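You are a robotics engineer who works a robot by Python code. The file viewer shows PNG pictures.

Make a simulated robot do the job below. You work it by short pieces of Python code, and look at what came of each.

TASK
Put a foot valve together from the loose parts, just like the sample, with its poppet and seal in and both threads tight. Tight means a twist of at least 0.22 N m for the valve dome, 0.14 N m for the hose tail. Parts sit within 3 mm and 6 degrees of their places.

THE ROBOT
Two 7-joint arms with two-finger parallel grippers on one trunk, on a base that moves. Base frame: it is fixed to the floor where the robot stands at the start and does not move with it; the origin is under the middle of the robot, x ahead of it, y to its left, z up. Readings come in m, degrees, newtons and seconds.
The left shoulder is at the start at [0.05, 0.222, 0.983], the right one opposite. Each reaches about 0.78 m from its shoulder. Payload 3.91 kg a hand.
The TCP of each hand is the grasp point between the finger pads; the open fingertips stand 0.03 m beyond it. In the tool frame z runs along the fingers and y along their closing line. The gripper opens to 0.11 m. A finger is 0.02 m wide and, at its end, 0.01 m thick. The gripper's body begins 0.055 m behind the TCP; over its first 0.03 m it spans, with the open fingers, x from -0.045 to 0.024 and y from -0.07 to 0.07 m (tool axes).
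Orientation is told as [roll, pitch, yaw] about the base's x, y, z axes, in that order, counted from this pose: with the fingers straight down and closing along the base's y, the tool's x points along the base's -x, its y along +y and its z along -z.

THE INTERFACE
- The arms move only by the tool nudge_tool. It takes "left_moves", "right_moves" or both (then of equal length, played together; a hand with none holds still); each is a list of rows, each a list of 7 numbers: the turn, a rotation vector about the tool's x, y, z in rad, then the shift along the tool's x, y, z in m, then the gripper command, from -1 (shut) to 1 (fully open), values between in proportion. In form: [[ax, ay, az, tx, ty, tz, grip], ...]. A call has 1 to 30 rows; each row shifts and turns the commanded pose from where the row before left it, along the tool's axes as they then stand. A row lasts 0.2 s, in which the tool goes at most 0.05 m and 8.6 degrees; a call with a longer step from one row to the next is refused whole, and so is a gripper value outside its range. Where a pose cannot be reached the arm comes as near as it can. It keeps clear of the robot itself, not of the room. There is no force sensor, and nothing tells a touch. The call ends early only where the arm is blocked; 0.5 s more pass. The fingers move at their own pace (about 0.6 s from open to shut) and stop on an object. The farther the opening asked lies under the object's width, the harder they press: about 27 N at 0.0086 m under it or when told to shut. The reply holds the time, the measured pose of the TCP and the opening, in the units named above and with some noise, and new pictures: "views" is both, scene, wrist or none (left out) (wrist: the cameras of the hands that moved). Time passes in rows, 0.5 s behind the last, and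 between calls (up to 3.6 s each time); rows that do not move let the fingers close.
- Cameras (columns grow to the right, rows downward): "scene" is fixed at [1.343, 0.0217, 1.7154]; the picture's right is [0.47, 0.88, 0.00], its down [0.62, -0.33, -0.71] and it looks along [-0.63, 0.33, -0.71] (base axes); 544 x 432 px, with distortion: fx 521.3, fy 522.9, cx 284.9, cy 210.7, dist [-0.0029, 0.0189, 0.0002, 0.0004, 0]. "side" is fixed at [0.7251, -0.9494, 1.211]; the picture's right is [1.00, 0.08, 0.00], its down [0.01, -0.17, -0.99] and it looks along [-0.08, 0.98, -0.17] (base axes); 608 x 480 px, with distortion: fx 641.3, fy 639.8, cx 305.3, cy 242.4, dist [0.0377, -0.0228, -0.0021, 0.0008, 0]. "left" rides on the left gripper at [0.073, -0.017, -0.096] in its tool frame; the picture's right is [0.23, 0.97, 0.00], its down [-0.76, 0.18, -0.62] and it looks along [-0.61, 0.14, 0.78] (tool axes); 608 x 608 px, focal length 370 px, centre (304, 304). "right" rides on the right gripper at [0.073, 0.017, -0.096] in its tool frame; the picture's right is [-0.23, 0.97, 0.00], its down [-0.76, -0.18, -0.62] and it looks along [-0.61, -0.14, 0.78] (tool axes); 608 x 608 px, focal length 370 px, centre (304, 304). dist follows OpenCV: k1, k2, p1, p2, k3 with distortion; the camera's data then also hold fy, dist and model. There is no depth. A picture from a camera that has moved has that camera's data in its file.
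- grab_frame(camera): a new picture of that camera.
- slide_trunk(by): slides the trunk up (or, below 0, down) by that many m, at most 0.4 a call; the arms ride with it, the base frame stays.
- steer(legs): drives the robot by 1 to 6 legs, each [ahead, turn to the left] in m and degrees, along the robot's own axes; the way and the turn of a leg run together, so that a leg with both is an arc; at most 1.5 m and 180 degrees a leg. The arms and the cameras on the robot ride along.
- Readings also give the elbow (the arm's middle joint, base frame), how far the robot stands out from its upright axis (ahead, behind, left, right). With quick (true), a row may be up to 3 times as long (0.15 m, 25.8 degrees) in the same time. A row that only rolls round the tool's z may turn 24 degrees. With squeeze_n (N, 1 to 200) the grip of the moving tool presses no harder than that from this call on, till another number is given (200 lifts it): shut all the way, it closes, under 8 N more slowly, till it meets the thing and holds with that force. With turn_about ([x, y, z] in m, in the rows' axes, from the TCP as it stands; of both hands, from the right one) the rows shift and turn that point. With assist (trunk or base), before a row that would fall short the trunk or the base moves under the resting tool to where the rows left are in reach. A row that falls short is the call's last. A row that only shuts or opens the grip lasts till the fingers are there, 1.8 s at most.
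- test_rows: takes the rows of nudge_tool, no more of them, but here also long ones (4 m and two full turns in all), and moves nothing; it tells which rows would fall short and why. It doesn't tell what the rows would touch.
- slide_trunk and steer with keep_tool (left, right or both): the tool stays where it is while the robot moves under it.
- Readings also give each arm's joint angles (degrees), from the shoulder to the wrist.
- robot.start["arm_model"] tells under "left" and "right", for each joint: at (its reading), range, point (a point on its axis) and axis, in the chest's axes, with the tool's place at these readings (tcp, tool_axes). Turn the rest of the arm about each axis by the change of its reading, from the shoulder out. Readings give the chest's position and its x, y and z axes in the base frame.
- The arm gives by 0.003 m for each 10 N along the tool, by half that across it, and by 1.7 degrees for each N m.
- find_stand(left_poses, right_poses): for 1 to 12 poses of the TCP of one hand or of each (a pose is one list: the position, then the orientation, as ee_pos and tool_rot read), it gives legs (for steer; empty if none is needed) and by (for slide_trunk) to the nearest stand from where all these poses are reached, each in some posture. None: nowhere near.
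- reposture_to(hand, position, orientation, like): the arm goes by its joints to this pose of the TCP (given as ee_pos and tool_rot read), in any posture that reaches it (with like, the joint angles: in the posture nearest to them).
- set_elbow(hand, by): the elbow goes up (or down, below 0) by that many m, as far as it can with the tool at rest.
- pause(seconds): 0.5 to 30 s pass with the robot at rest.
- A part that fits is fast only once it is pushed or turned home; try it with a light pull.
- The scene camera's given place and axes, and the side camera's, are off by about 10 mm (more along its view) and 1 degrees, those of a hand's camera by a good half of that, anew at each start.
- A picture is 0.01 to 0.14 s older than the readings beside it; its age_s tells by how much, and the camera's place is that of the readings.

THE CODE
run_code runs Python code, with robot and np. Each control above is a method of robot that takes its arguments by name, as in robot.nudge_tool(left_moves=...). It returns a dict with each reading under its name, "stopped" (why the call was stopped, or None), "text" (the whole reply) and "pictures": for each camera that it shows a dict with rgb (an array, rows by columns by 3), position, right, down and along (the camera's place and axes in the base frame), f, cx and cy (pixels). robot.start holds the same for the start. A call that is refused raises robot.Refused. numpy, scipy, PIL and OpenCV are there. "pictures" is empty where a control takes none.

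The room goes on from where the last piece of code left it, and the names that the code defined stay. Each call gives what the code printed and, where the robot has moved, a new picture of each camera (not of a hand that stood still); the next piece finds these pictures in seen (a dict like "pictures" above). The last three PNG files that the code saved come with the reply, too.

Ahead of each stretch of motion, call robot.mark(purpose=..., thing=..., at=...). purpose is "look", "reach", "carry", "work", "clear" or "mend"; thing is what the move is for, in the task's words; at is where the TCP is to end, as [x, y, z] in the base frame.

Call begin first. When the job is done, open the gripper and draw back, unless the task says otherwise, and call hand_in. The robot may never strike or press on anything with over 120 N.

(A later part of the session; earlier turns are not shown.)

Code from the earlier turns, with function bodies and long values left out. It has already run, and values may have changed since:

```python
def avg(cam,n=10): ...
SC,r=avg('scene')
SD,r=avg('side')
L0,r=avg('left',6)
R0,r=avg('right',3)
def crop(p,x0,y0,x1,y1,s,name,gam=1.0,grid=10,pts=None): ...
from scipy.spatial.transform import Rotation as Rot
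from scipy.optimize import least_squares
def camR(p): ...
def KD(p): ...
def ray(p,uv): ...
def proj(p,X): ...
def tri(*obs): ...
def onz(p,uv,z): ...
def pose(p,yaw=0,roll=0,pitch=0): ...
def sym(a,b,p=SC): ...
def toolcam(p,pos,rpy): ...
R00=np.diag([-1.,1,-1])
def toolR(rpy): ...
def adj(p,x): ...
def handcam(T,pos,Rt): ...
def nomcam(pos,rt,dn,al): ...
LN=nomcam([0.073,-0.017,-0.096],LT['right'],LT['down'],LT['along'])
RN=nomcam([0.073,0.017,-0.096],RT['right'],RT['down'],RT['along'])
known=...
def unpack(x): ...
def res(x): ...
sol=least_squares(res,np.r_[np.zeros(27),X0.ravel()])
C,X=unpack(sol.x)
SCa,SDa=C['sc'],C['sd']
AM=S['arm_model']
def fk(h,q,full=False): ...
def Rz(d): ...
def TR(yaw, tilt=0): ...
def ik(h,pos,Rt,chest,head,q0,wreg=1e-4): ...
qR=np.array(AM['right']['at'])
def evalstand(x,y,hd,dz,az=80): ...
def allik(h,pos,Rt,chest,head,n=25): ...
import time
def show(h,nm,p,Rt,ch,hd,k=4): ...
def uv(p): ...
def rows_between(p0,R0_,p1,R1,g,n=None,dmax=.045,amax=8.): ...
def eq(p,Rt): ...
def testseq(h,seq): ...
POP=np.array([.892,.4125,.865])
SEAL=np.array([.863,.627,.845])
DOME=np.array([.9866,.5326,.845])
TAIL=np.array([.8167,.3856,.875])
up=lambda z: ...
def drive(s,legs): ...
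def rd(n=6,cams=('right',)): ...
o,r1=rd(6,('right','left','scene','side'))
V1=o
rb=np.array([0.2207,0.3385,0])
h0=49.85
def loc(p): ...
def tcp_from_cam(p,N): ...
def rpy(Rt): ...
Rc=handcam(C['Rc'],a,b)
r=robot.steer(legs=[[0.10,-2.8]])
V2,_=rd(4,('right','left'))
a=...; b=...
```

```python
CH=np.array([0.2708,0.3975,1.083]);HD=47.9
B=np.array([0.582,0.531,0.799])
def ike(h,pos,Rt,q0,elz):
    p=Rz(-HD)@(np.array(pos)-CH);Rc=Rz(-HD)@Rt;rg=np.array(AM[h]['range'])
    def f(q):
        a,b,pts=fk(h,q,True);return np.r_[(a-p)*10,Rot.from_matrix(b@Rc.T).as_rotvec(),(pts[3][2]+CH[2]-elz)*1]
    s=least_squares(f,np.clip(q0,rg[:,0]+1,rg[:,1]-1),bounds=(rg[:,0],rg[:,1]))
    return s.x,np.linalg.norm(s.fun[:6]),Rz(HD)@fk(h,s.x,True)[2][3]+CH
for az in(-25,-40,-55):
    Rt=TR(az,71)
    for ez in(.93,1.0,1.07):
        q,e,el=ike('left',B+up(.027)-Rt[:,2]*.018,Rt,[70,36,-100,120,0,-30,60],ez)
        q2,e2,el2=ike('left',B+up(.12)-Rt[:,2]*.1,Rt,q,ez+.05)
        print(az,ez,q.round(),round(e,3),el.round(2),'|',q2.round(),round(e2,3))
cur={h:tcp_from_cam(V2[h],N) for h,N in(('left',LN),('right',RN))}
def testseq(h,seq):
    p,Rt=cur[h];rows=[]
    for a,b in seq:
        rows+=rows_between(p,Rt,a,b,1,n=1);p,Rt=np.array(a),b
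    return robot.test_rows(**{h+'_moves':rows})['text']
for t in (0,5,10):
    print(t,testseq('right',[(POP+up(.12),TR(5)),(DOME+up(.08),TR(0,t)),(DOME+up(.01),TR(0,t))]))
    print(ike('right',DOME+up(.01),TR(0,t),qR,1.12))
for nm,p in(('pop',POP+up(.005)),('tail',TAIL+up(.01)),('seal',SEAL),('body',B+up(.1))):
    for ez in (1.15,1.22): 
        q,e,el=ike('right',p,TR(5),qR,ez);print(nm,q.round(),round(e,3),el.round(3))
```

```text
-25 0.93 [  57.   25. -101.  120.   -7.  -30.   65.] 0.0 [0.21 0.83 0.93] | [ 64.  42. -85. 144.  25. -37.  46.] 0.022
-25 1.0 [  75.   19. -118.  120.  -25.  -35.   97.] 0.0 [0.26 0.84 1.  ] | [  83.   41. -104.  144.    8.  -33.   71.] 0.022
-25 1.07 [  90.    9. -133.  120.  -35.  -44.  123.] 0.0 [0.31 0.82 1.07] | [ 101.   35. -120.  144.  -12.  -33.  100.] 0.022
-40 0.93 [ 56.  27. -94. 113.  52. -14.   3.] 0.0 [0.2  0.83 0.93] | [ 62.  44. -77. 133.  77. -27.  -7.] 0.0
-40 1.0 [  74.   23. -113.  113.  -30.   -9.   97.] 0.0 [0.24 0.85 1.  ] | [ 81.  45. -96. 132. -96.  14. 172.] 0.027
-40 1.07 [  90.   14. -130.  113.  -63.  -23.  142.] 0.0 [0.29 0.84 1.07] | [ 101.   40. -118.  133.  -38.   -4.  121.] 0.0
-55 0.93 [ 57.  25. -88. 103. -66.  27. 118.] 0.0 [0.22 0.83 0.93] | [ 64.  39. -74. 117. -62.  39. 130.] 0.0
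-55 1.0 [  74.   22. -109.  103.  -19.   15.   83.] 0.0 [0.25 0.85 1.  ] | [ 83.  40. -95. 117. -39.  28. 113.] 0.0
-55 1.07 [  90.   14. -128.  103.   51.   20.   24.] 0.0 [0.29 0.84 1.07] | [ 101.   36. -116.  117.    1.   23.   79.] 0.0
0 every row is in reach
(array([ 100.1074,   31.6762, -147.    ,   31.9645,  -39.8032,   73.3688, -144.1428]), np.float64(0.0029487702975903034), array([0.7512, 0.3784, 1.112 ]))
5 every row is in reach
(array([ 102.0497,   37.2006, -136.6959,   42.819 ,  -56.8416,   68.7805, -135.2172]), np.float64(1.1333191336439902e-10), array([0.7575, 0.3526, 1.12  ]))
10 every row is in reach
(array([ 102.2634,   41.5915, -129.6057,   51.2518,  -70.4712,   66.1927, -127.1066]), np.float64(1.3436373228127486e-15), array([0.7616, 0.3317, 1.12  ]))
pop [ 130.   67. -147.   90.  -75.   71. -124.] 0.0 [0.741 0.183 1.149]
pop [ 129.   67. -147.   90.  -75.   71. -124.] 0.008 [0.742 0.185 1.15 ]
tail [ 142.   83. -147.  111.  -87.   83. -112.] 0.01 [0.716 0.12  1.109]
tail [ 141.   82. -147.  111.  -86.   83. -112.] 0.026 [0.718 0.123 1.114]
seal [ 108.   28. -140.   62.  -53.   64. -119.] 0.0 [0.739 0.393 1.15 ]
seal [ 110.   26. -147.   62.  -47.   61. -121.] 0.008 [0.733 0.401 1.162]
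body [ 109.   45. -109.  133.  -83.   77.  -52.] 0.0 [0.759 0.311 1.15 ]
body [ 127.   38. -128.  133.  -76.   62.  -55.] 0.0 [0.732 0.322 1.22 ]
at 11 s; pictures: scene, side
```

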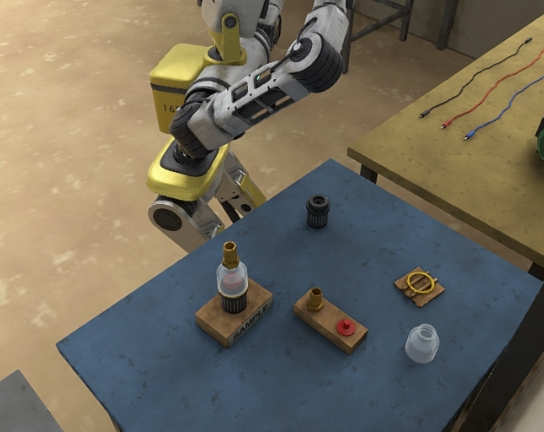

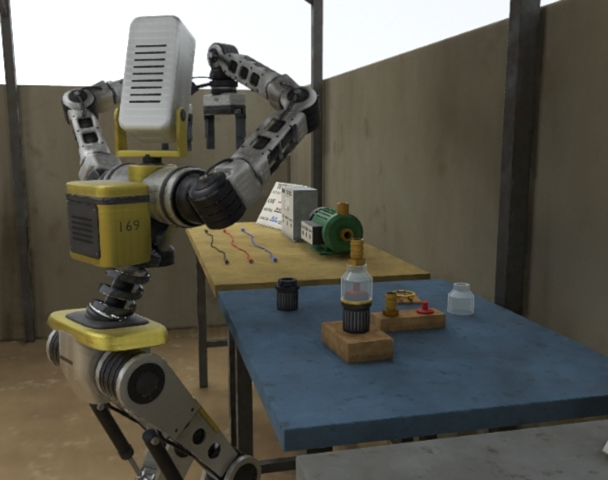

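```python
from scipy.spatial.transform import Slerp
from scipy.interpolate import PchipInterpolator
NOM={'left':LN,'right':RN}
cmd={h:(cur[h][0].copy(),cur[h][1].copy()) for h in cur}
cmd['right']=(cmd['right'][0],TR(47.9));cmd['left']=(cmd['left'][0],TR(47.9))
grip={'left':1.,'right':1.}
def G(w): return float(np.clip(2*w/0.11-1,-1,1))
def path(h,wps,g=None,v=.04,w=7.5,n=None,ease=True):
    "wps: list of (pos,R). returns list of (pos,R,g)"
    ps=[cmd[h][0]]+[np.array(a,float) for a,b in wps];Rs=[cmd[h][1]]+[b for a,b in wps]
    s=[0]
    for i in range(1,len(ps)):
        s.append(s[-1]+max(np.linalg.norm(ps[i]-ps[i-1])/v,np.degrees(Rot.from_matrix(Rs[i-1].T@Rs[i]).magnitude())/w,1e-3))
    f=PchipInterpolator(s,np.array(ps)) if len(ps)>2 else (lambda t:ps[0]+(ps[1]-ps[0])*t/s[1])
    sl=Slerp(s,Rot.from_matrix(Rs))
    if n is None: n=int(np.ceil(s[-1]+(1.4 if ease else 0)))
    wt=np.ones(n)
    if ease and n>=4: wt[0]=wt[-1]=.45; 
    if ease and n>=7: wt[1]=wt[-2]=.85
    t=np.minimum(np.cumsum(wt)/wt.sum()*s[-1],s[-1])
    g=grip[h] if g is None else g
    gs=g if isinstance(g,(list,np.ndarray)) else [g]*n
    return [(np.array(f(x)),sl(x).as_matrix(),float(gg)) for x,gg in zip(t,gs)]
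def torows(h,pl):
    p,Rt=cmd[h];rows=[]
    for a,b,g in pl:
        rows.append([float(x) for x in list(Rot.from_matrix(Rt.T@b).as_rotvec())+list(Rt.T@(a-p))+[g]]);p,Rt=a,b
    return rows
VIEWS=[]
def go(left=None,right=None,test=False,quiet=False,**kw):
    pl={k:v for k,v in(('left',left),('right',right)) if v}
    n=max(len(v) for v in pl.values())
    for k in pl: pl[k]=pl[k]+[pl[k][-1]]*(n-len(pl[k]))
    a={k+'_moves':torows(k,v) for k,v in pl.items()}
    if test: return robot.test_rows(**a)['text']
    global r
    r=robot.nudge_tool(views='wrist',**a,**kw)
    for k,v in pl.items():
        cmd[k]=(v[-1][0],v[-1][1]);grip[k]=v[-1][2]
        p,Rt=tcp_from_cam(r['pictures'][k],NOM[k])
        print(k,'n',n,'cmd',cmd[k][0],'meas',p,'err mm',((p-cmd[k][0])*1e3).round(1),'rot err',np.degrees(Rot.from_matrix(Rt@cmd[k][1].T).as_rotvec()).round(2),'open',r[k+'_opening'])
        print('   q',r[k+'_joint angles'],'elbow',r[k+'_elbow'],'chest',r['chest position'],'t',r['clock'])
    if r['stopped']: print('STOPPED',r['stopped'])
    return r
def snap(h,name,n=5):
    o,_=rd(n,(h,));p=o[h];p['tcp'],p['Rt']=tcp_from_cam(p,NOM[h]);p['hand']=h;VW[name]=p;return p
VW={}
for nm,p,h in(('r0',R0,'right'),('l0',L0,'left'),('r1',V1['right'],'right'),('l1',V1['left'],'left'),('r2',V2['right'],'right'),('l2',V2['left'],'left')):
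    p['tcp'],p['Rt']=tcp_from_cam(p,NOM[h]);p['hand']=h;VW[nm]=p
POP=np.array([.890,.4135,.854])
pl=path('right',[([.68,.53,1.10],TR(15)),(POP+up(.125),TR(-10))],g=G(.045))
print(go(right=pl,test=True))
robot.mark(purpose='reach',thing='poppet',at=list(POP+up(.014)))
go(right=pl);snap('right','r3');
```

```text
every row is in reach
right n 16 cmd [0.89   0.4135 0.979 ] meas [0.8888 0.413  0.9762] err mm [-1.2 -0.5 -2.8] rot err [0.02 0.1  0.24] open 0.045
   q [110.7, 73.6, -100.2, 88.9, -84.2, 99.9, -107.0] elbow [0.7427, 0.1707, 1.115] chest [0.2717, 0.3968, 1.0834] t 15.2
at 15 s; pictures: scene, right, side
```

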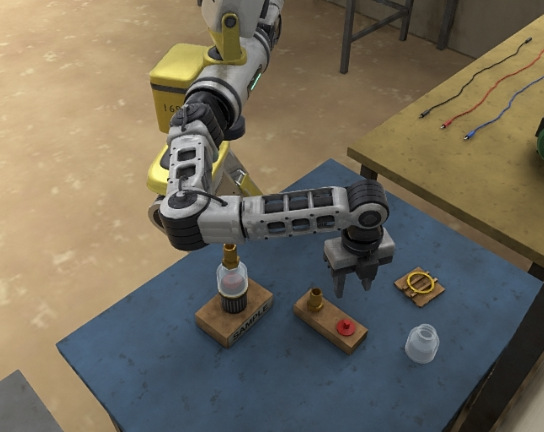

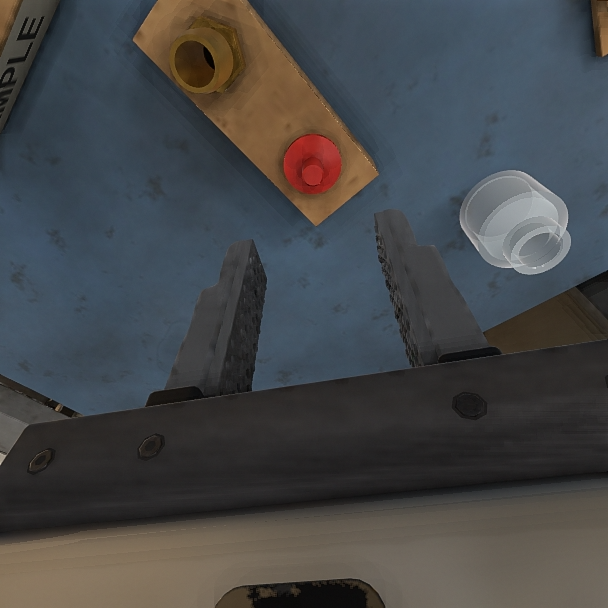

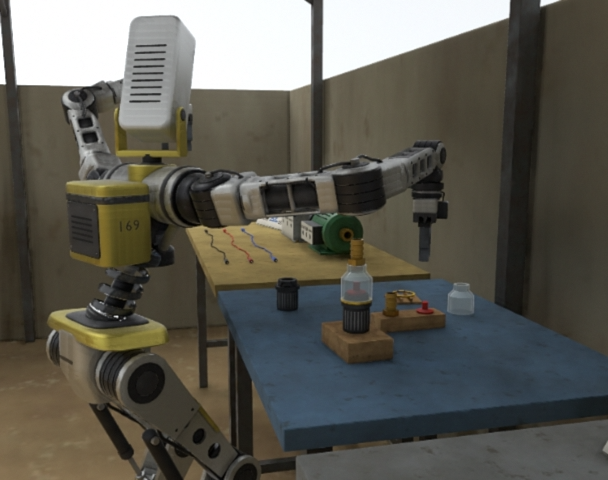

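```python
def jac(h,q):
    p,Rt=fk(h,q);J=np.zeros((6,7))
    for i in range(7):
        d=np.array(q,float);d[i]+=1e-3;a,b=fk(h,d)
        J[:3,i]=(a-p)/np.radians(1e-3);J[3:,i]=Rot.from_matrix(b@Rt.T).as_rotvec()/np.radians(1e-3)
    return p,Rt,J
def simpath(h,q,pl,kc=0.,ch=None):
    ch=CH if ch is None else ch
    q=np.array(q,float);rg=np.array(AM[h]['range']);mid=rg.mean(1);hw=(rg[:,1]-rg[:,0])/2;out=[]
    for a,b,g in pl:
        pt=Rz(-HD)@(a-ch);Rg=Rz(-HD)@b
        for it in range(6):
            p,Rt,J=jac(h,q);e=np.r_[pt-p,Rot.from_matrix(Rg@Rt.T).as_rotvec()];Ji=np.linalg.pinv(J,1e-3)
            dq=np.degrees(Ji@e)*(.5 if it<3 else 1)+(np.eye(7)-Ji@J)@(kc*(mid-q)*(100/hw)**2)*(it<3)
            q=np.clip(q+dq,rg[:,0],rg[:,1])
        out.append((q.copy(),Rz(HD)@fk(h,q,True)[2][3]+ch))
    return out
for kc in(0,.005,.02,.06):
    o_=simpath('right',qR,pl,kc);print(kc,o_[-1][0].round(1),o_[-1][1])
    o2=simpath('right',r['right_joint angles'],path('right',[(POP+up(.014),TR(-10))]),kc);print('    down',o2[-1][0].round(1),o2[-1][1])
crop(VW['r3'],150,0,400,240,4,'a.png',.8)
crop(VW['r3'],440,150,600,300,6,'b.png',.8)
crop(VW['r3'],200,190,460,400,4,'c.png',.6)
```

```text
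0 [  97.1   73.5  -82.7   88.3  -88.4  104.1 -107. ] [0.7454 0.174  1.0982]
    down [  99.4   74.8 -106.2   90.5  -87.6   82.8 -106.9] [0.743  0.1676 1.0932]
0.005 [  95.4   73.5  -80.6   88.3  -88.9  104.6 -107. ] [0.7457 0.1744 1.096 ]
    down [  97.5   75.  -103.9   90.5  -88.1   83.3 -106.9] [0.7429 0.1673 1.0907]
0.02 [  91.1   73.2  -75.2   88.3  -90.1  105.9 -107. ] [0.7465 0.1758 1.0902]
    down [  92.2   75.2  -97.4   90.5  -89.5   84.8 -106.8] [0.7427 0.1666 1.0841]
0.06 [  84.    72.5  -66.    88.3  -92.5  108.2 -107.1] [0.7477 0.1788 1.0798]
    down [  80.5   75.2  -83.    90.5  -92.4   87.8 -106.9] [0.7421 0.1659 1.0697]
at 15 s; pictures: a.png, b.png, c.png
```

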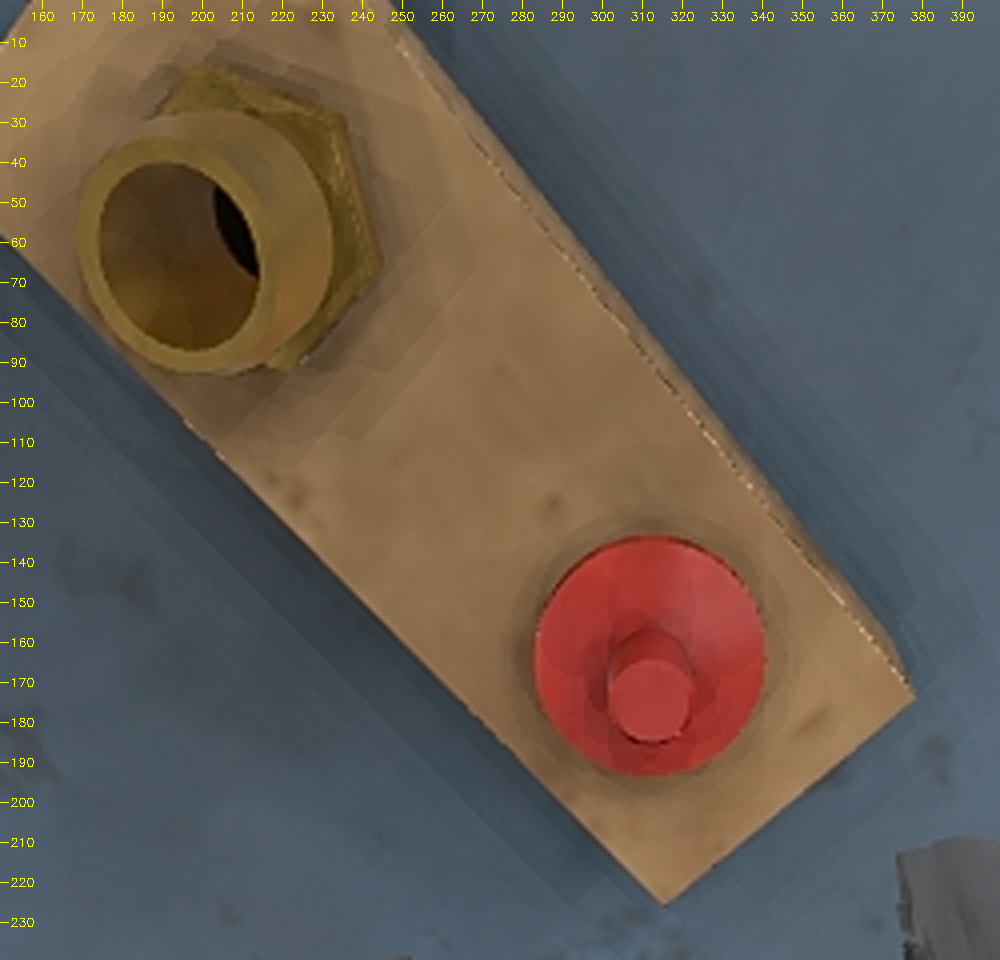

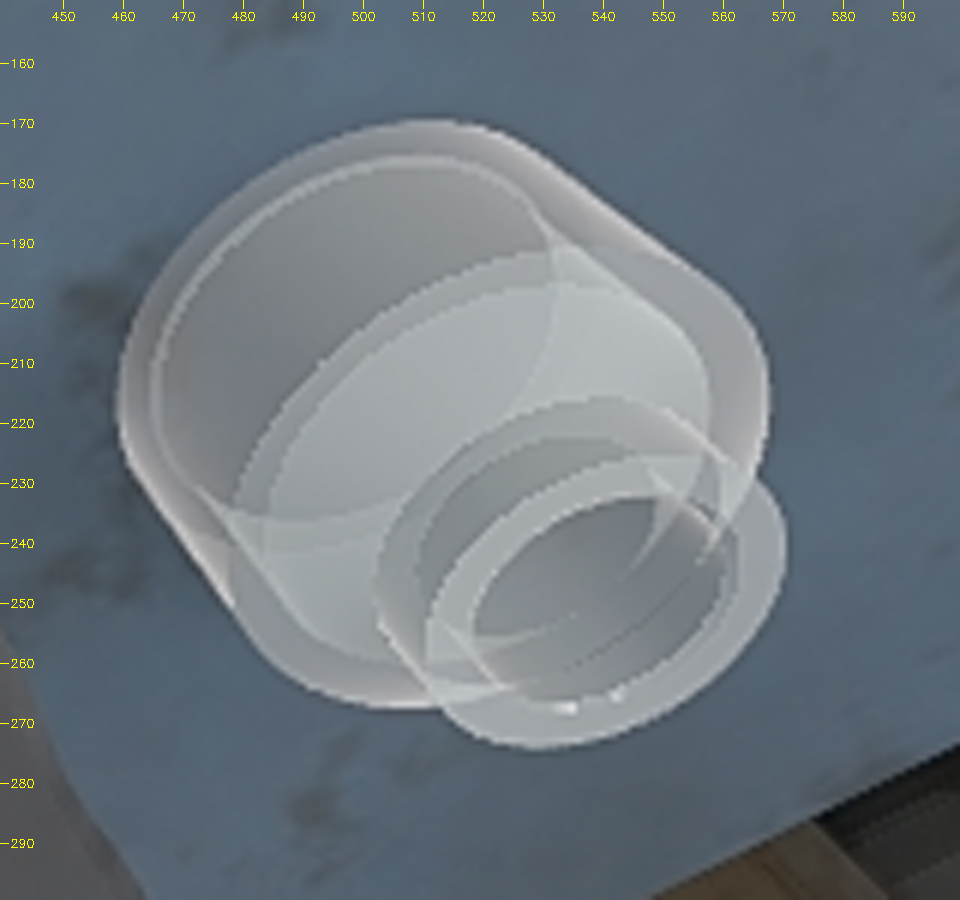

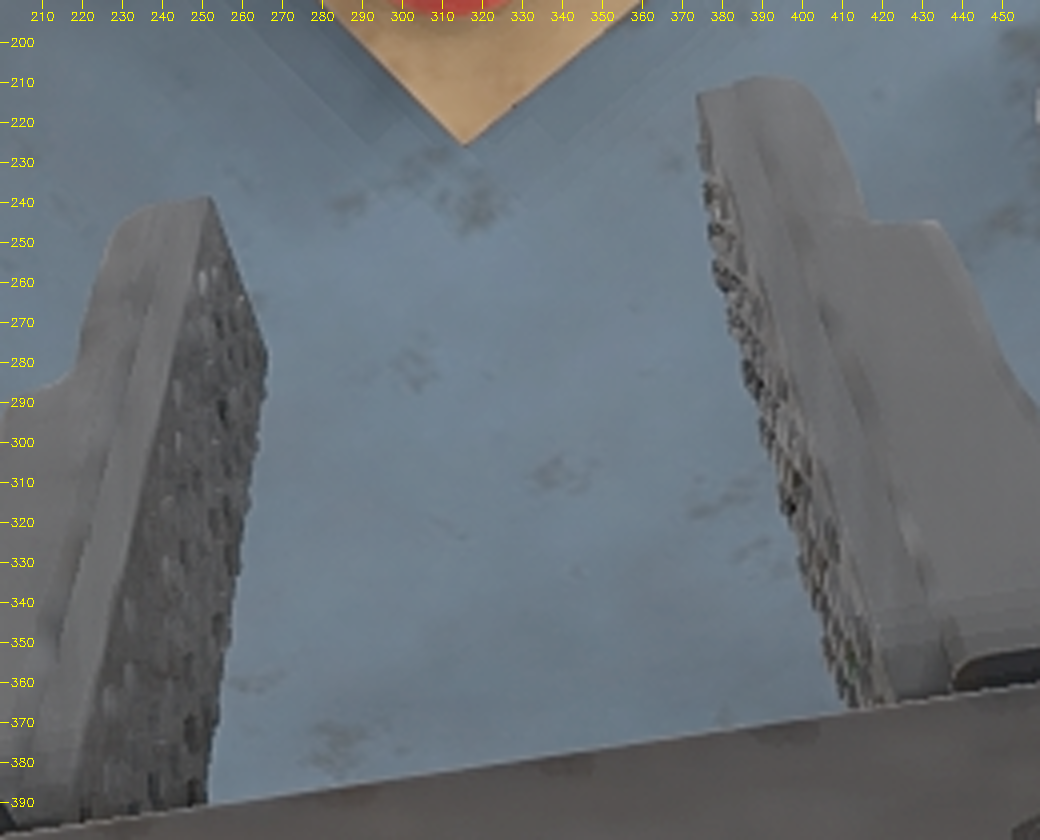

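```python
print(r['right_ee_pos'],r['right_tool_rot'])
CH=np.array([0.2713,0.3972,1.083])
AZ=-58;TI=71
RH=TR(AZ,TI);PH=B+up(.027)-RH[:,2]*.019
pre=PH-RH[:,2]*.055+up(.085);print(pre,rpy(RH))
qL=np.array(r['left_joint angles'])
for seed in([70,38,-85,115,-50,30,120],[70,38,-85,115,130,-30,-60]):
  for ez in(1.0,1.06):
    q,e,el=ike('left',pre,RH,seed,ez);print(q.round(),e,el)
    for t in np.linspace(0,1,7):
        a,b,pts=fk('left',qL+(q-qL)*t,True);print('    ',(Rz(HD)@a+CH).round(2),(Rz(HD)@b[:,2]).round(2),(Rz(HD)@pts[3]+CH).round(2))
    cmd_=cmd['left'];cmd['left']=(pre,RH);o2=simpath('left',q,path('left',[(PH,RH)]));cmd['left']=cmd_;print('  hold',o2[-1][0].round(),o2[-1][1])
```

```text
[0.8857, 0.4128, 0.9767] [-0.1, 0.2, -9.8]
[0.5449 0.5903 0.9351] [ -0. -71. -58.]
[ 71.  35. -85. 112. -53.  35. 121.] 8.000411819984763e-15 [0.1885 0.8656 1.    ]
     [0.22 0.93 1.2 ] [-0.  0. -1.] [0.01 0.76 1.28]
     [0.13 1.06 1.12] [ 0.05  0.42 -0.9 ] [-0.05  0.77  1.21]
     [0.12 1.14 1.05] [ 0.09  0.73 -0.68] [-0.08  0.78  1.13]
     [0.24 1.16 1.  ] [ 0.4   0.84 -0.36] [-0.05  0.81  1.05]
     [0.44 1.05 1.01] [ 0.86  0.52 -0.03] [0.01 0.84 1.  ]
     [0.57 0.81 1.01] [ 0.97 -0.25  0.06] [0.1  0.86 0.98]
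     [0.54 0.59 0.94] [ 0.5  -0.8  -0.33] [0.19 0.87 1.  ]
  hold [ 59.  24. -90. 101. -58.  29. 111.] [0.224  0.83   0.9379]
[  86.   34. -102.  112.  -28.   26.  102.] 1.0815683895406987e-09 [0.2007 0.8744 1.06  ]
     [0.22 0.93 1.2 ] [-0.  0. -1.] [0.01 0.76 1.28]
     [0.13 1.05 1.12] [ 0.08  0.36 -0.93] [-0.06  0.76  1.21]
     [0.13 1.12 1.03] [ 0.14  0.62 -0.77] [-0.08  0.78  1.13]
     [0.25 1.14 0.97] [ 0.42  0.75 -0.51] [-0.05  0.81  1.05]
     [0.45 1.04 0.98] [ 0.85  0.5  -0.18] [0.02 0.85 1.01]
     [0.58 0.81 1.  ] [ 0.98 -0.21 -0.02] [0.11 0.87 1.02]
     [0.54 0.59 0.94] [ 0.5  -0.8  -0.33] [0.2  0.87 1.06]
  hold [  71.   23. -104.  101.  -32.   21.   93.] [0.2453 0.8445 0.9848]
[ 71.  35. -85. 112. 127. -35. -59.] 3.4354751725136122e-15 [0.1885 0.8656 1.    ]
     [0.22 0.93 1.2 ] [-0.  0. -1.] [0.01 0.76 1.28]
     [0.18 0.97 1.11] [ 0.28 -0.07 -0.96] [-0.05  0.77  1.21]
     [0.21 0.97 1.02] [ 0.53 -0.17 -0.83] [-0.08  0.78  1.13]
     [0.3  0.94 0.95] [ 0.69 -0.31 -0.65] [-0.05  0.81  1.05]
     [0.42 0.86 0.92] [ 0.74 -0.48 -0.47] [0.01 0.84 1.  ]
     [0.51 0.73 0.93] [ 0.67 -0.66 -0.35] [0.1  0.86 0.98]
     [0.54 0.59 0.94] [ 0.5  -0.8  -0.33] [0.19 0.87 1.  ]
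  hold [ 59.  24. -90. 101. 122. -29. -69.] [0.224  0.83   0.9379]
[  86.   34. -102.  112.  152.  -26.  -78.] 1.6655270250245058e-11 [0.2007 0.8744 1.06  ]
     [0.22 0.93 1.2 ] [-0.  0. -1.] [0.01 0.76 1.28]
     [0.18 0.96 1.12] [ 0.35 -0.11 -0.93] [-0.06  0.76  1.21]
     [0.22 0.96 1.03] [ 0.64 -0.23 -0.73] [-0.08  0.78  1.13]
     [0.32 0.92 0.98] [ 0.79 -0.39 -0.48] [-0.05  0.81  1.05]
     [0.44 0.84 0.96] [ 0.78 -0.56 -0.28] [0.02 0.85 1.01]
     [0.52 0.71 0.96] [ 0.66 -0.72 -0.22] [0.11 0.87 1.02]
     [0.54 0.59 0.94] [ 0.5  -0.8  -0.33] [0.2  0.87 1.06]
  hold [  71.   23. -104.  101.  148.  -21.  -88.] [0.2453 0.8445 0.9847]
at 15 s; pictures: none, as the robot has not moved
```

```python
robot.mark(purpose='reach',thing='valve body',at=list(PH))
r=robot.reposture_to(hand='left',position=[float(x) for x in pre],orientation=[0.,-71.,-58.],like=[74,35,-88,112,130,-33,-62]);print(r['text'])
cmd['left']=(pre.copy(),RH)
p=snap('left','l3');print(p['tcp'],rpy(p['Rt']))
p=snap('right','r3b');print(p['tcp'],rpy(p['Rt']))
crop(VW['l3'],200,150,420,400,4,'a.png',.6)
```

```text
clock: 19.0
left_ee_pos: [0.5439, 0.5896, 0.9346]
left_tool_rot: [0.6, -71.1, -58.4]
left_opening: 0.1099
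left_joint angles: [69.8, 34.8, -83.6, 112.9, 125.4, -34.9, -57.4]
left_elbow: [0.189, 0.8632, 0.9946]
right_ee_pos: [0.8855, 0.413, 0.9772]
right_tool_rot: [0.0, 0.2, -9.8]
right_opening: 0.045
right_joint angles: [113.8, 73.3, -103.7, 88.9, -83.3, 99.3, -107.0]
right_elbow: [0.741, 0.1714, 1.1166]
trunk travel left (down, up): [-0.324, 0.158]
robot x, y, heading: [0.2674, 0.3986, 48.0]
stands out: [0.486, 0.293, 0.436, 0.559]
chest position: [0.2704, 0.3963, 1.0807]
chest axes: [[0.6703, 0.7421, 0.0], [-0.7421, 0.6703, 0.0], [0.0, 0.0, 1.0]]
[0.5437 0.589  0.9355] [  0.6404 -71.1431 -58.4137]
[0.8886 0.4132 0.9766] [ 0.04    0.0631 -9.7404]
at 19 s; pictures: scene, left, side, a.png
```

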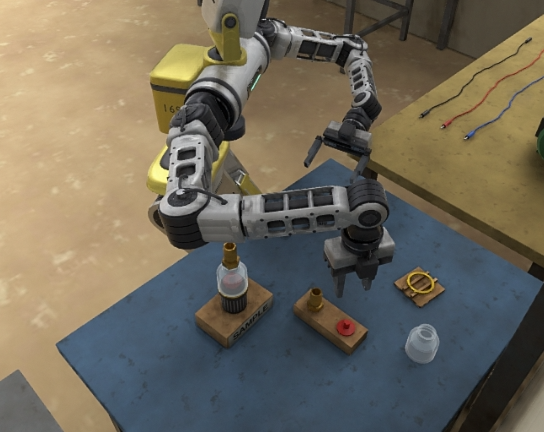

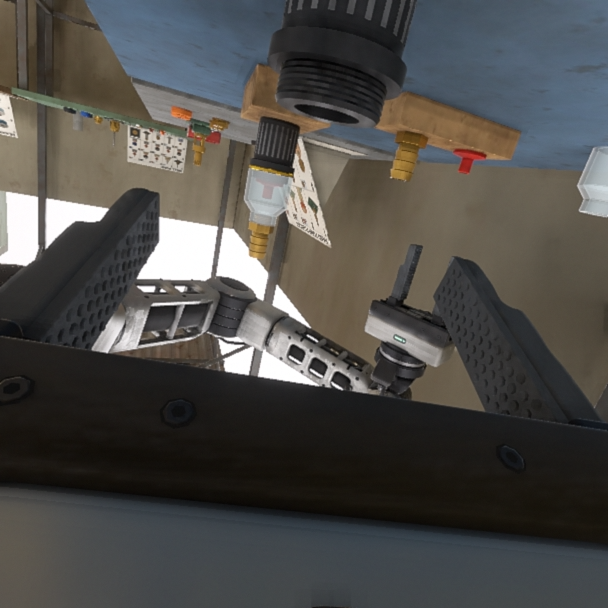

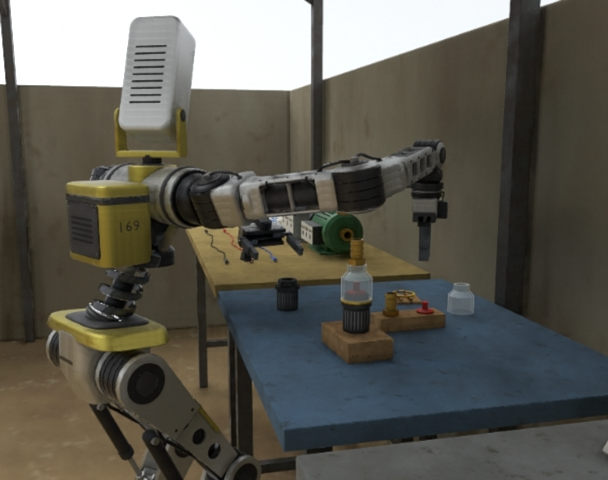

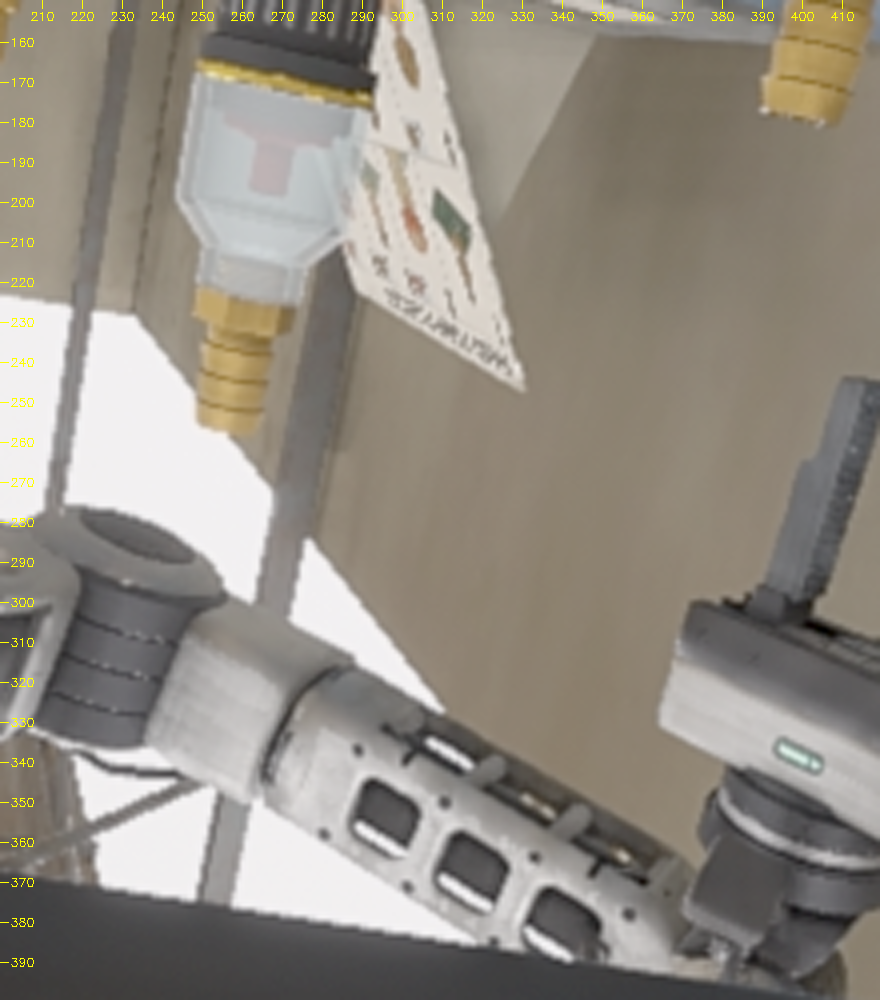

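```python
crop(VW['l3'],230,0,420,140,6,'a.png',.6)
crop(VW['l3'],370,80,608,230,5,'b.png',.8)
crop(VW['r2'],0,110,220,380,4,'c.png',.7)
```

```text
at 19 s; pictures: a.png, b.png, c.png
```

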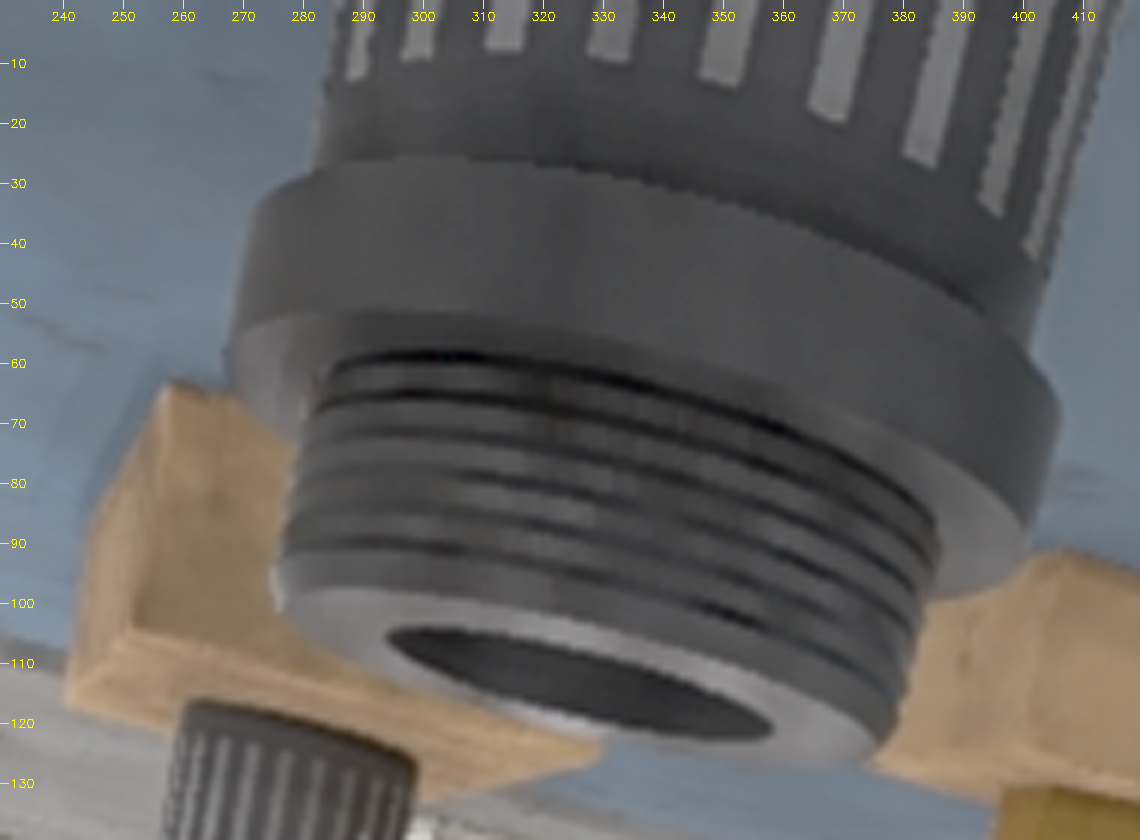

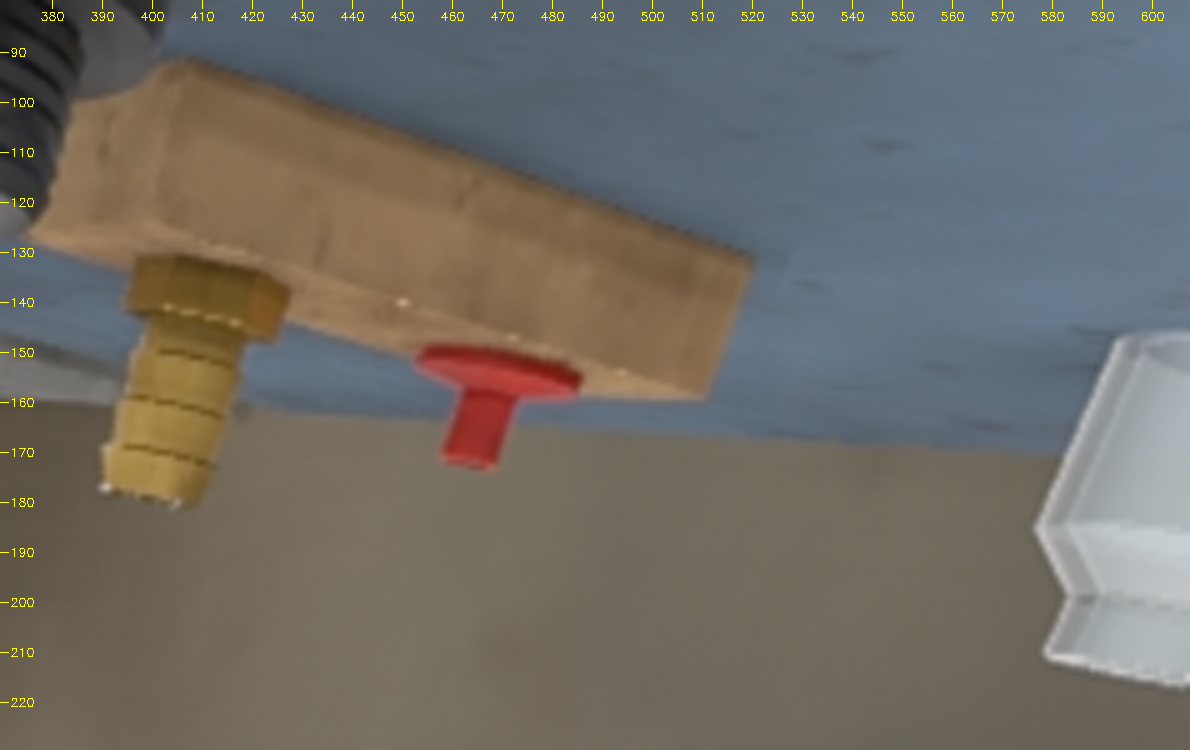

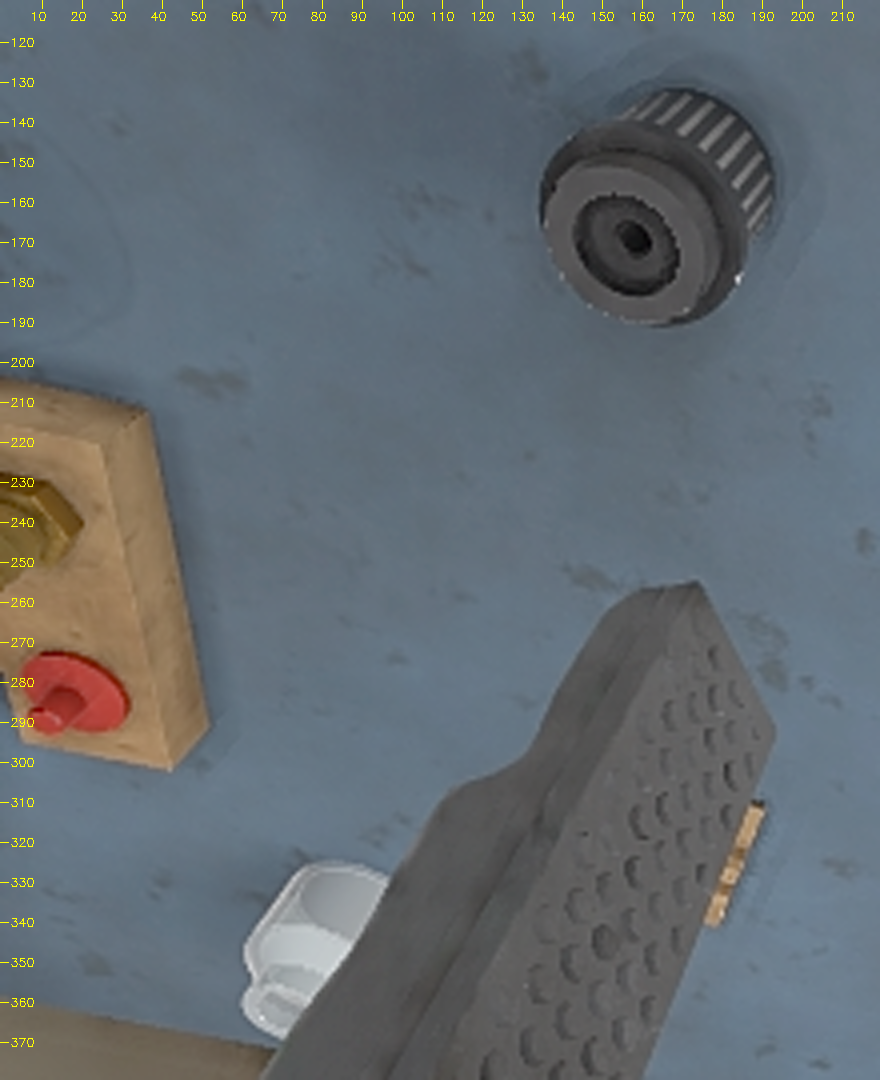

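```python
def mk(sy):
    pos=np.array([0.073,sy*0.017,-0.096]);hd=-np.array([pos[0],pos[1],0]);hd/=np.linalg.norm(hd)
    al=hd*0.6222+np.array([0,0,.78285]);al/=np.linalg.norm(al);rt=np.array([hd[1],-hd[0],0]);dn=np.cross(al,rt)
    return dict(position=pos,right=rt,down=dn,along=al,f=370.2,cx=303.5,cy=303.5)
LN,RN=mk(-1),mk(1);NOM={'left':LN,'right':RN};print(LN,RN)
for k,p in VW.items(): p['tcp'],p['Rt']=tcp_from_cam(p,NOM[p['hand']])
def pj(c,Xs):
    if 'dist' in c: return proj(c,Xs)
    Y=(np.atleast_2d(Xs)-c['position'])@camR(c).T;return Y[:,:2]/Y[:,2:]*c['f']+[c['cx'],c['cy']]
TH=np.linspace(0,2*np.pi,97);CS=np.c_[np.cos(TH),np.sin(TH),0*TH]
def dpoly(Q,px):
    px=np.atleast_2d(px);a=Q[:-1];d=Q[1:]-a;L2=(d*d).sum(1)
    w=px[:,None]-a[None];t=np.clip((w*d).sum(2)/L2,0,1);e=w-t[...,None]*d;D=np.linalg.norm(e,axis=2);i=D.argmin(1);k=np.arange(len(px))
    return D[k,i]*np.sign(w[k,i,0]*d[i,1]-w[k,i,1]*d[i,0])
par=dict(zt=.799,zb=.829,bx=.582,by=.531,bz=.8715,rbore=.013,rboss=.0215,rf=.028,zf1=.855,zf0=.847,px=.89,py=.413,pz=.854,pzd=.834,prd=.018,prk=.006,tx=.816,ty=.386,tz=.879,tro=.0115,tri=.009,
 dx=.986,dy=.533,dz=.868,dR=.03,dsh=.838,dro=.018,dri=.013,sx=.863,sy=.627,sz=.819,
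 b1x=.933,b1y=.399,b2x=.794,b2y=.348,b3x=.776,b3y=.40,b4x=.915,b4y=.45,stx=.7415,sty=.238,stz=1.0167,s1x=.81,s1y=.191,s2x=.7276,s2y=.1566,s3x=.6757,s3y=.2825,s4x=.76,s4y=.32,zs=.839,c1x=.383,c1y=.695,fa=.0095,fb=.0005,fc=.03)
PT={'body':('bx','by','bz'),'pop':('px','py','pz'),'tail':('tx','ty','tz'),'dome':('dx','dy','dz'),'seal':('sx','sy','sz'),'stail':('stx','sty','stz'),'tabc':('c1x','c1y','zt')}
for i in '1234':
    PT['b'+i]=('b%sx'%i,'b%sy'%i,'zb');PT['b'+i+'b']=('b%sx'%i,'b%sy'%i,'zt');PT['s'+i]=('s%sx'%i,'s%sy'%i,'zs');PT['s'+i+'b']=('s%sx'%i,'s%sy'%i,'zt')
OB={'sc':dict(body=(318.2,200),pop=(346.3,321.3),tail=(315.8,290.8),dome=(426.5,329),seal=(420.3,282.2),stail=(229,245.3),b1=(351,347),b1b=(349.5,355),b2=(293.5,304.5),b4=(367.3,329.3),s1=(226.5,338),s2=(194.5,313.5),s4=(272.3,294)),
'sd':dict(body=(287,279),pop=(424.7,301.2),tail=(390.7,292.3),dome=(461,284),seal=(402.5,293),stail=(356.5,238.7),b1=(444.7,314.3),b1b=(444.5,327),b2=(380,319),s1=(393.5,339),s2=(348,343.5)),
'l0':dict(body=(369.5,348.8),s3=(168,349),s3b=(176,330.3)),
'r1':dict(body=(173.5,227.5),pop=(28,320.5),tail=(8.5,293),b1=(21,324),b4=(55.5,330.5),b2=(4.5,250.5),b3=(45.5,260.5),b4b=(64.3,319.5),b3b=(56,251.5)),
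'r2':dict(body=(156.5,170.7),pop=(11,289.5),b1=(5,295),b4=(42.3,302),b3=(24.5,220.5),b4b=(52,291),b3b=(36.7,211.5)),
'r3':dict(pop=(312,174.5),b1=(315.5,225.5),b4=(378,173.5),b2=(133,40)),
'l3':dict(pop=(463,172.3),tail=(399,179),b4=(511,159.5),b2=(375.5,126.5),b3=(400,124),b4b=(521,131.5),b3b=(406.5,91),stail=(256.5,257),s3=(251.5,104),s2=(240.3,116.5),s3b=(257.5,63.3),s4=(330.5,124))}
CI=[('l3',('bx','by','bz','rbore'),[(294,105.5),(358,121),(310,104),(330,108),(345,113.5),(310,115.5),(325,120),(345,123)]),
('l3',('bx','by','bz','rboss'),[(300,97.5),(330,102),(360,111.5),(365,127),(285,106)]),
('l3',('bx','by','zf1','rf'),[(267,60),(280,52.5),(300,51.5),(330,56),(360,66),(385,77.5),(390,99),(272,69)]),
('l3',('bx','by','zf0','rf'),[(275,31),(300,25.5),(330,28.5),(360,37),(385,47.5),(403,62)]),
('l3',('bx','by','zf1','rboss'),[(300,57.5),(330,61),(360,70)]),
('r3',('px','py','pzd','prd'),[(283,163),(341,163),(312,134.5),(311,193.3)]),('r3',('px','py','pz','prk'),[(302,175),(322,175),(312,164.3),(312,185)]),
('l3',('px','py','pzd','prd'),[(452.7,152),(485.7,157)]),
('r3',('tx','ty','tz','tri'),[(174,60),(214.3,67),(191,40),(198,87)]),('r3',('tx','ty','tz','tro'),[(169,59),(198,93),(190,33.5)]),
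('r3',('dx','dy','dz','dri'),[(518,255),(561,244),(546,232),(532,267.5)]),('r3',('dx','dy','dz','dro'),[(510.5,256),(570.5,241),(550,225),(530,274),(555,266)]),
('r3',('dx','dy','zt','dR'),[(459,216),(462,200),(475,182.5),(490,173.5),(510,169.5),(525,173)]),('r3',('dx','dy','dsh','dR'),[(567.5,217),(564,204),(505,267.5),(490,263.5),(479,232),(495,208),(520,194)])]
FI=[('left',.11,1,-1,(159,193),(39,340)),('left',.11,-1,-1,(159,240),(90,349)),('left',.11,1,1,(455,257),(558,421)),('left',.11,-1,1,(433,295.5),(485,411)),
('right',.11,1,-1,(174,255),(89,413)),('right',.11,-1,-1,(193.5,292.5),(150.5,405)),('right',.11,1,1,(466,194),(594.5,339)),('right',.11,-1,1,(464.5,241),(536,348)),
('right',.045,1,-1,(251.7,238.7),(217.5,396)),('right',.045,-1,-1,(266.3,277.5),(251.5,390)),('right',.045,1,1,(374,213),None)]
PRI={'fa':(.01,.001),'fb':(0,.001),'fc':(.03,.0007)}
mount={'left':sol.x[12:18].copy(),'right':sol.x[18:24].copy(),'sc':sol.x[:6].copy(),'sd':sol.x[6:12].copy()};vadj={}
def camof(v,mount=mount,vadj=vadj):
    if v=='sc': return adj(SC,mount['sc'])
    if v=='sd': return adj(SD,mount['sd'])
    p=VW[v];e=vadj.get(v,np.zeros(6))
    return handcam(adj(NOM[p['hand']],mount[p['hand']]),p['tcp']+e[3:],Rot.from_rotvec(e[:3]).as_matrix()@p['Rt'])
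def BA(verbose=True):
    views=sorted(set(list(OB)+[c[0] for c in CI])-{'sc','sd'});keys=list(par);mk_=list(mount)
    x0=np.r_[[par[k] for k in keys],np.concatenate([mount[k] for k in mk_]),np.concatenate([vadj.get(v,np.zeros(6)) for v in views])]
    def un(x):
        n=len(keys);return dict(zip(keys,x[:n])),dict(zip(mk_,x[n:n+24].reshape(-1,6))),dict(zip(views,x[n+24:].reshape(-1,6)))
    def f(x,lab=False):
        q,m,va=un(x);cams={v:camof(v,m,va) for v in views+['sc','sd']};R_=[]
        for v,d in OB.items():
            R_.append((v,(pj(cams[v],np.array([[q[a] for a in PT[k]] for k in d]))-np.array(list(d.values()))).ravel()/.6))
        for v,(a,b,c,d),px in CI: R_.append(((v,c,d),dpoly(pj(cams[v],np.array([q[a],q[b],q[c]])+q[d]*CS),np.array(px,float))/.6))
        hc={h:adj(NOM[h],m[h]) for h in NOM}
        for h,op,sx,sy,a,b in FI:
            Q=pj(hc[h],np.array([[sx*q['fa'],sy*(op/2+q['fb']),z] for z in(q['fc'],-.05)]));e=list(Q[0]-a)
            if b: e+=list(dpoly(Q,np.array([b],float))/2)
            R_.append(((h,op,sx,sy),np.array(e)/.8))
        for c,Y,u_ in known: R_.append((c+'tip',(pj(cams[c],np.array([Y]))[0]-u_)/1.))
        for k in m:
            s=1 if k[0]=='s' else .55;R_.append((k,np.r_[m[k][:3]/(.011*s),m[k][3:]/(.007*s)]))
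        for v in va: R_.append((v+'adj',np.r_[va[v][:3]/.0012,va[v][3:]/.0005]))
        R_.append(('pri',np.array([(q[k]-a)/b for k,(a,b) in PRI.items()])))
        return R_ if lab else np.concatenate([b for a,b in R_])
    s=least_squares(f,x0,loss='soft_l1',f_scale=1.5,x_scale=.001,max_nfev=25)
    q,m,va=un(s.x);par.update(q);mount.update(m);vadj.update(va)
    print('cost',s.cost)
    if verbose:
        for a,b in f(s.x,True):
            if np.abs(b).max()>2: print('  big',a,b.round(1))
    print({k:round(float(v),4) for k,v in par.items()});print(mount)
t=time.time();BA();print(time.time()-t,vadj)
```

```text
{'position': array([ 0.073, -0.017, -0.096]), 'right': array([0.2268, 0.9739, 0.    ]), 'down': array([-0.7625,  0.1776, -0.6222]), 'along': array([-0.606 ,  0.1411,  0.7829]), 'f': 370.2, 'cx': 303.5, 'cy': 303.5} {'position': array([ 0.073,  0.017, -0.096]), 'right': array([-0.2268,  0.9739,  0.    ]), 'down': array([-0.7625, -0.1776, -0.6222]), 'along': array([-0.606 , -0.1411,  0.7829]), 'f': 370.2, 'cx': 303.5, 'cy': 303.5}
cost 57.153540000322764
  big l3 [ 0.5 -1.3  0.9  0.7 -0.3 -0.8 -2.6  1.1 -1.9 -0.5  0.1  0.   2.   0.6  0.1 -0.2  0.1 -1.1  0.9 -0.4  0.7 -0.6 -0.3  2.6]
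  big ('l3', 'bz', 'rbore') [ 0.6 -0.3  0.2  0.2  1.6 -1.8 -2.1 -1.4]
  big ('l3', 'bz', 'rboss') [ 0.3 -1.8 -1.5  1.3  4.1]
{'zt': 0.801, 'zb': 0.83, 'bx': 0.5813, 'by': 0.5295, 'bz': 0.8716, 'rbore': 0.0147, 'rboss': 0.0239, 'rf': 0.0292, 'zf1': 0.858, 'zf0': 0.8496, 'px': 0.8917, 'py': 0.4114, 'pz': 0.8523, 'pzd': 0.8337, 'prd': 0.0185, 'prk': 0.0061, 'tx': 0.8169, 'ty': 0.384, 'tz': 0.8781, 'tro': 0.0112, 'tri': 0.0089, 'dx': 0.9869, 'dy': 0.5288, 'dz': 0.8682, 'dR': 0.0291, 'dsh': 0.8426, 'dro': 0.0179, 'dri': 0.0128, 'sx': 0.8631, 'sy': 0.6258, 'sz': 0.8179, 'b1x': 0.9338, 'b1y': 0.3973, 'b2x': 0.7941, 'b2y': 0.3466, 'b3x': 0.7746, 'b3y': 0.3989, 'b4x': 0.9148, 'b4y': 0.4492, 'stx': 0.7414, 'sty': 0.2368, 'stz': 1.0164, 's1x': 0.8099, 's1y': 0.1898, 's2x': 0.7267, 's2y': 0.155, 's3x': 0.6734, 's3y': 0.2824, 's4x': 0.7559, 's4y': 0.3171, 'zs': 0.8388, 'c1x': 0.3731, 'c1y': 0.6766, 'fa': 0.0097, 'fb': 0.0012, 'fc': 0.0298}
{'left': array([ 0.0021,  0.0084, -0.0018, -0.0042, -0.0013,  0.0004]), 'right': array([ 0.0035,  0.0038, -0.0014, -0.0005, -0.0051, -0.0024]), 'sc': array([ 0.0166,  0.0065, -0.0042,  0.0048, -0.0018,  0.0051]), 'sd': array([ 0.0046, -0.0008, -0.01  ,  0.0005,  0.0002, -0.0066])}
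11.48478102684021 {'l0': array([-0.0001, -0.0002, -0.0004,  0.0001, -0.0001,  0.0001]), 'l3': array([ 0.0004,  0.0003,  0.0004,  0.0003,  0.0001, -0.0004]), 'r1': array([ 0.0001, -0.0005,  0.0006,  0.0001,  0.0001,  0.0001]), 'r2': array([-0.0006,  0.0001, -0.0007,  0.    , -0.0003,  0.    ]), 'r3': array([ 0.0002,  0.0003,  0.0001, -0.0004,  0.0002,  0.0001])}
at 19 s; pictures: none, as the robot has not moved
```

```python
def circ(c,x,y,z,r_): return pj(c,np.array([x,y,z])+r_*CS)
def bodypts(v):
    c=camof(v);q=par
    return np.vstack([circ(c,q['bx'],q['by'],q[z],q[r_]) for z,r_ in(('bz','rbore'),('bz','rboss'),('zf1','rf'),('zf0','rf'))]+[circ(c,q['bx'],q['by'],q['zt'],.025)])
crop(VW['l3'],230,0,420,140,6,'a.png',.6,pts=bodypts('l3'))
crop(VW['r2'],125,125,200,200,12,'b.png',.6,pts=bodypts('r2'))
crop(VW['l0'],335,290,400,370,12,'c.png',.6,pts=bodypts('l0'))
print(camof('l3')['position'])
```

```text
[0.4686 0.6748 0.9009]
at 19 s; pictures: a.png, b.png, c.png
```

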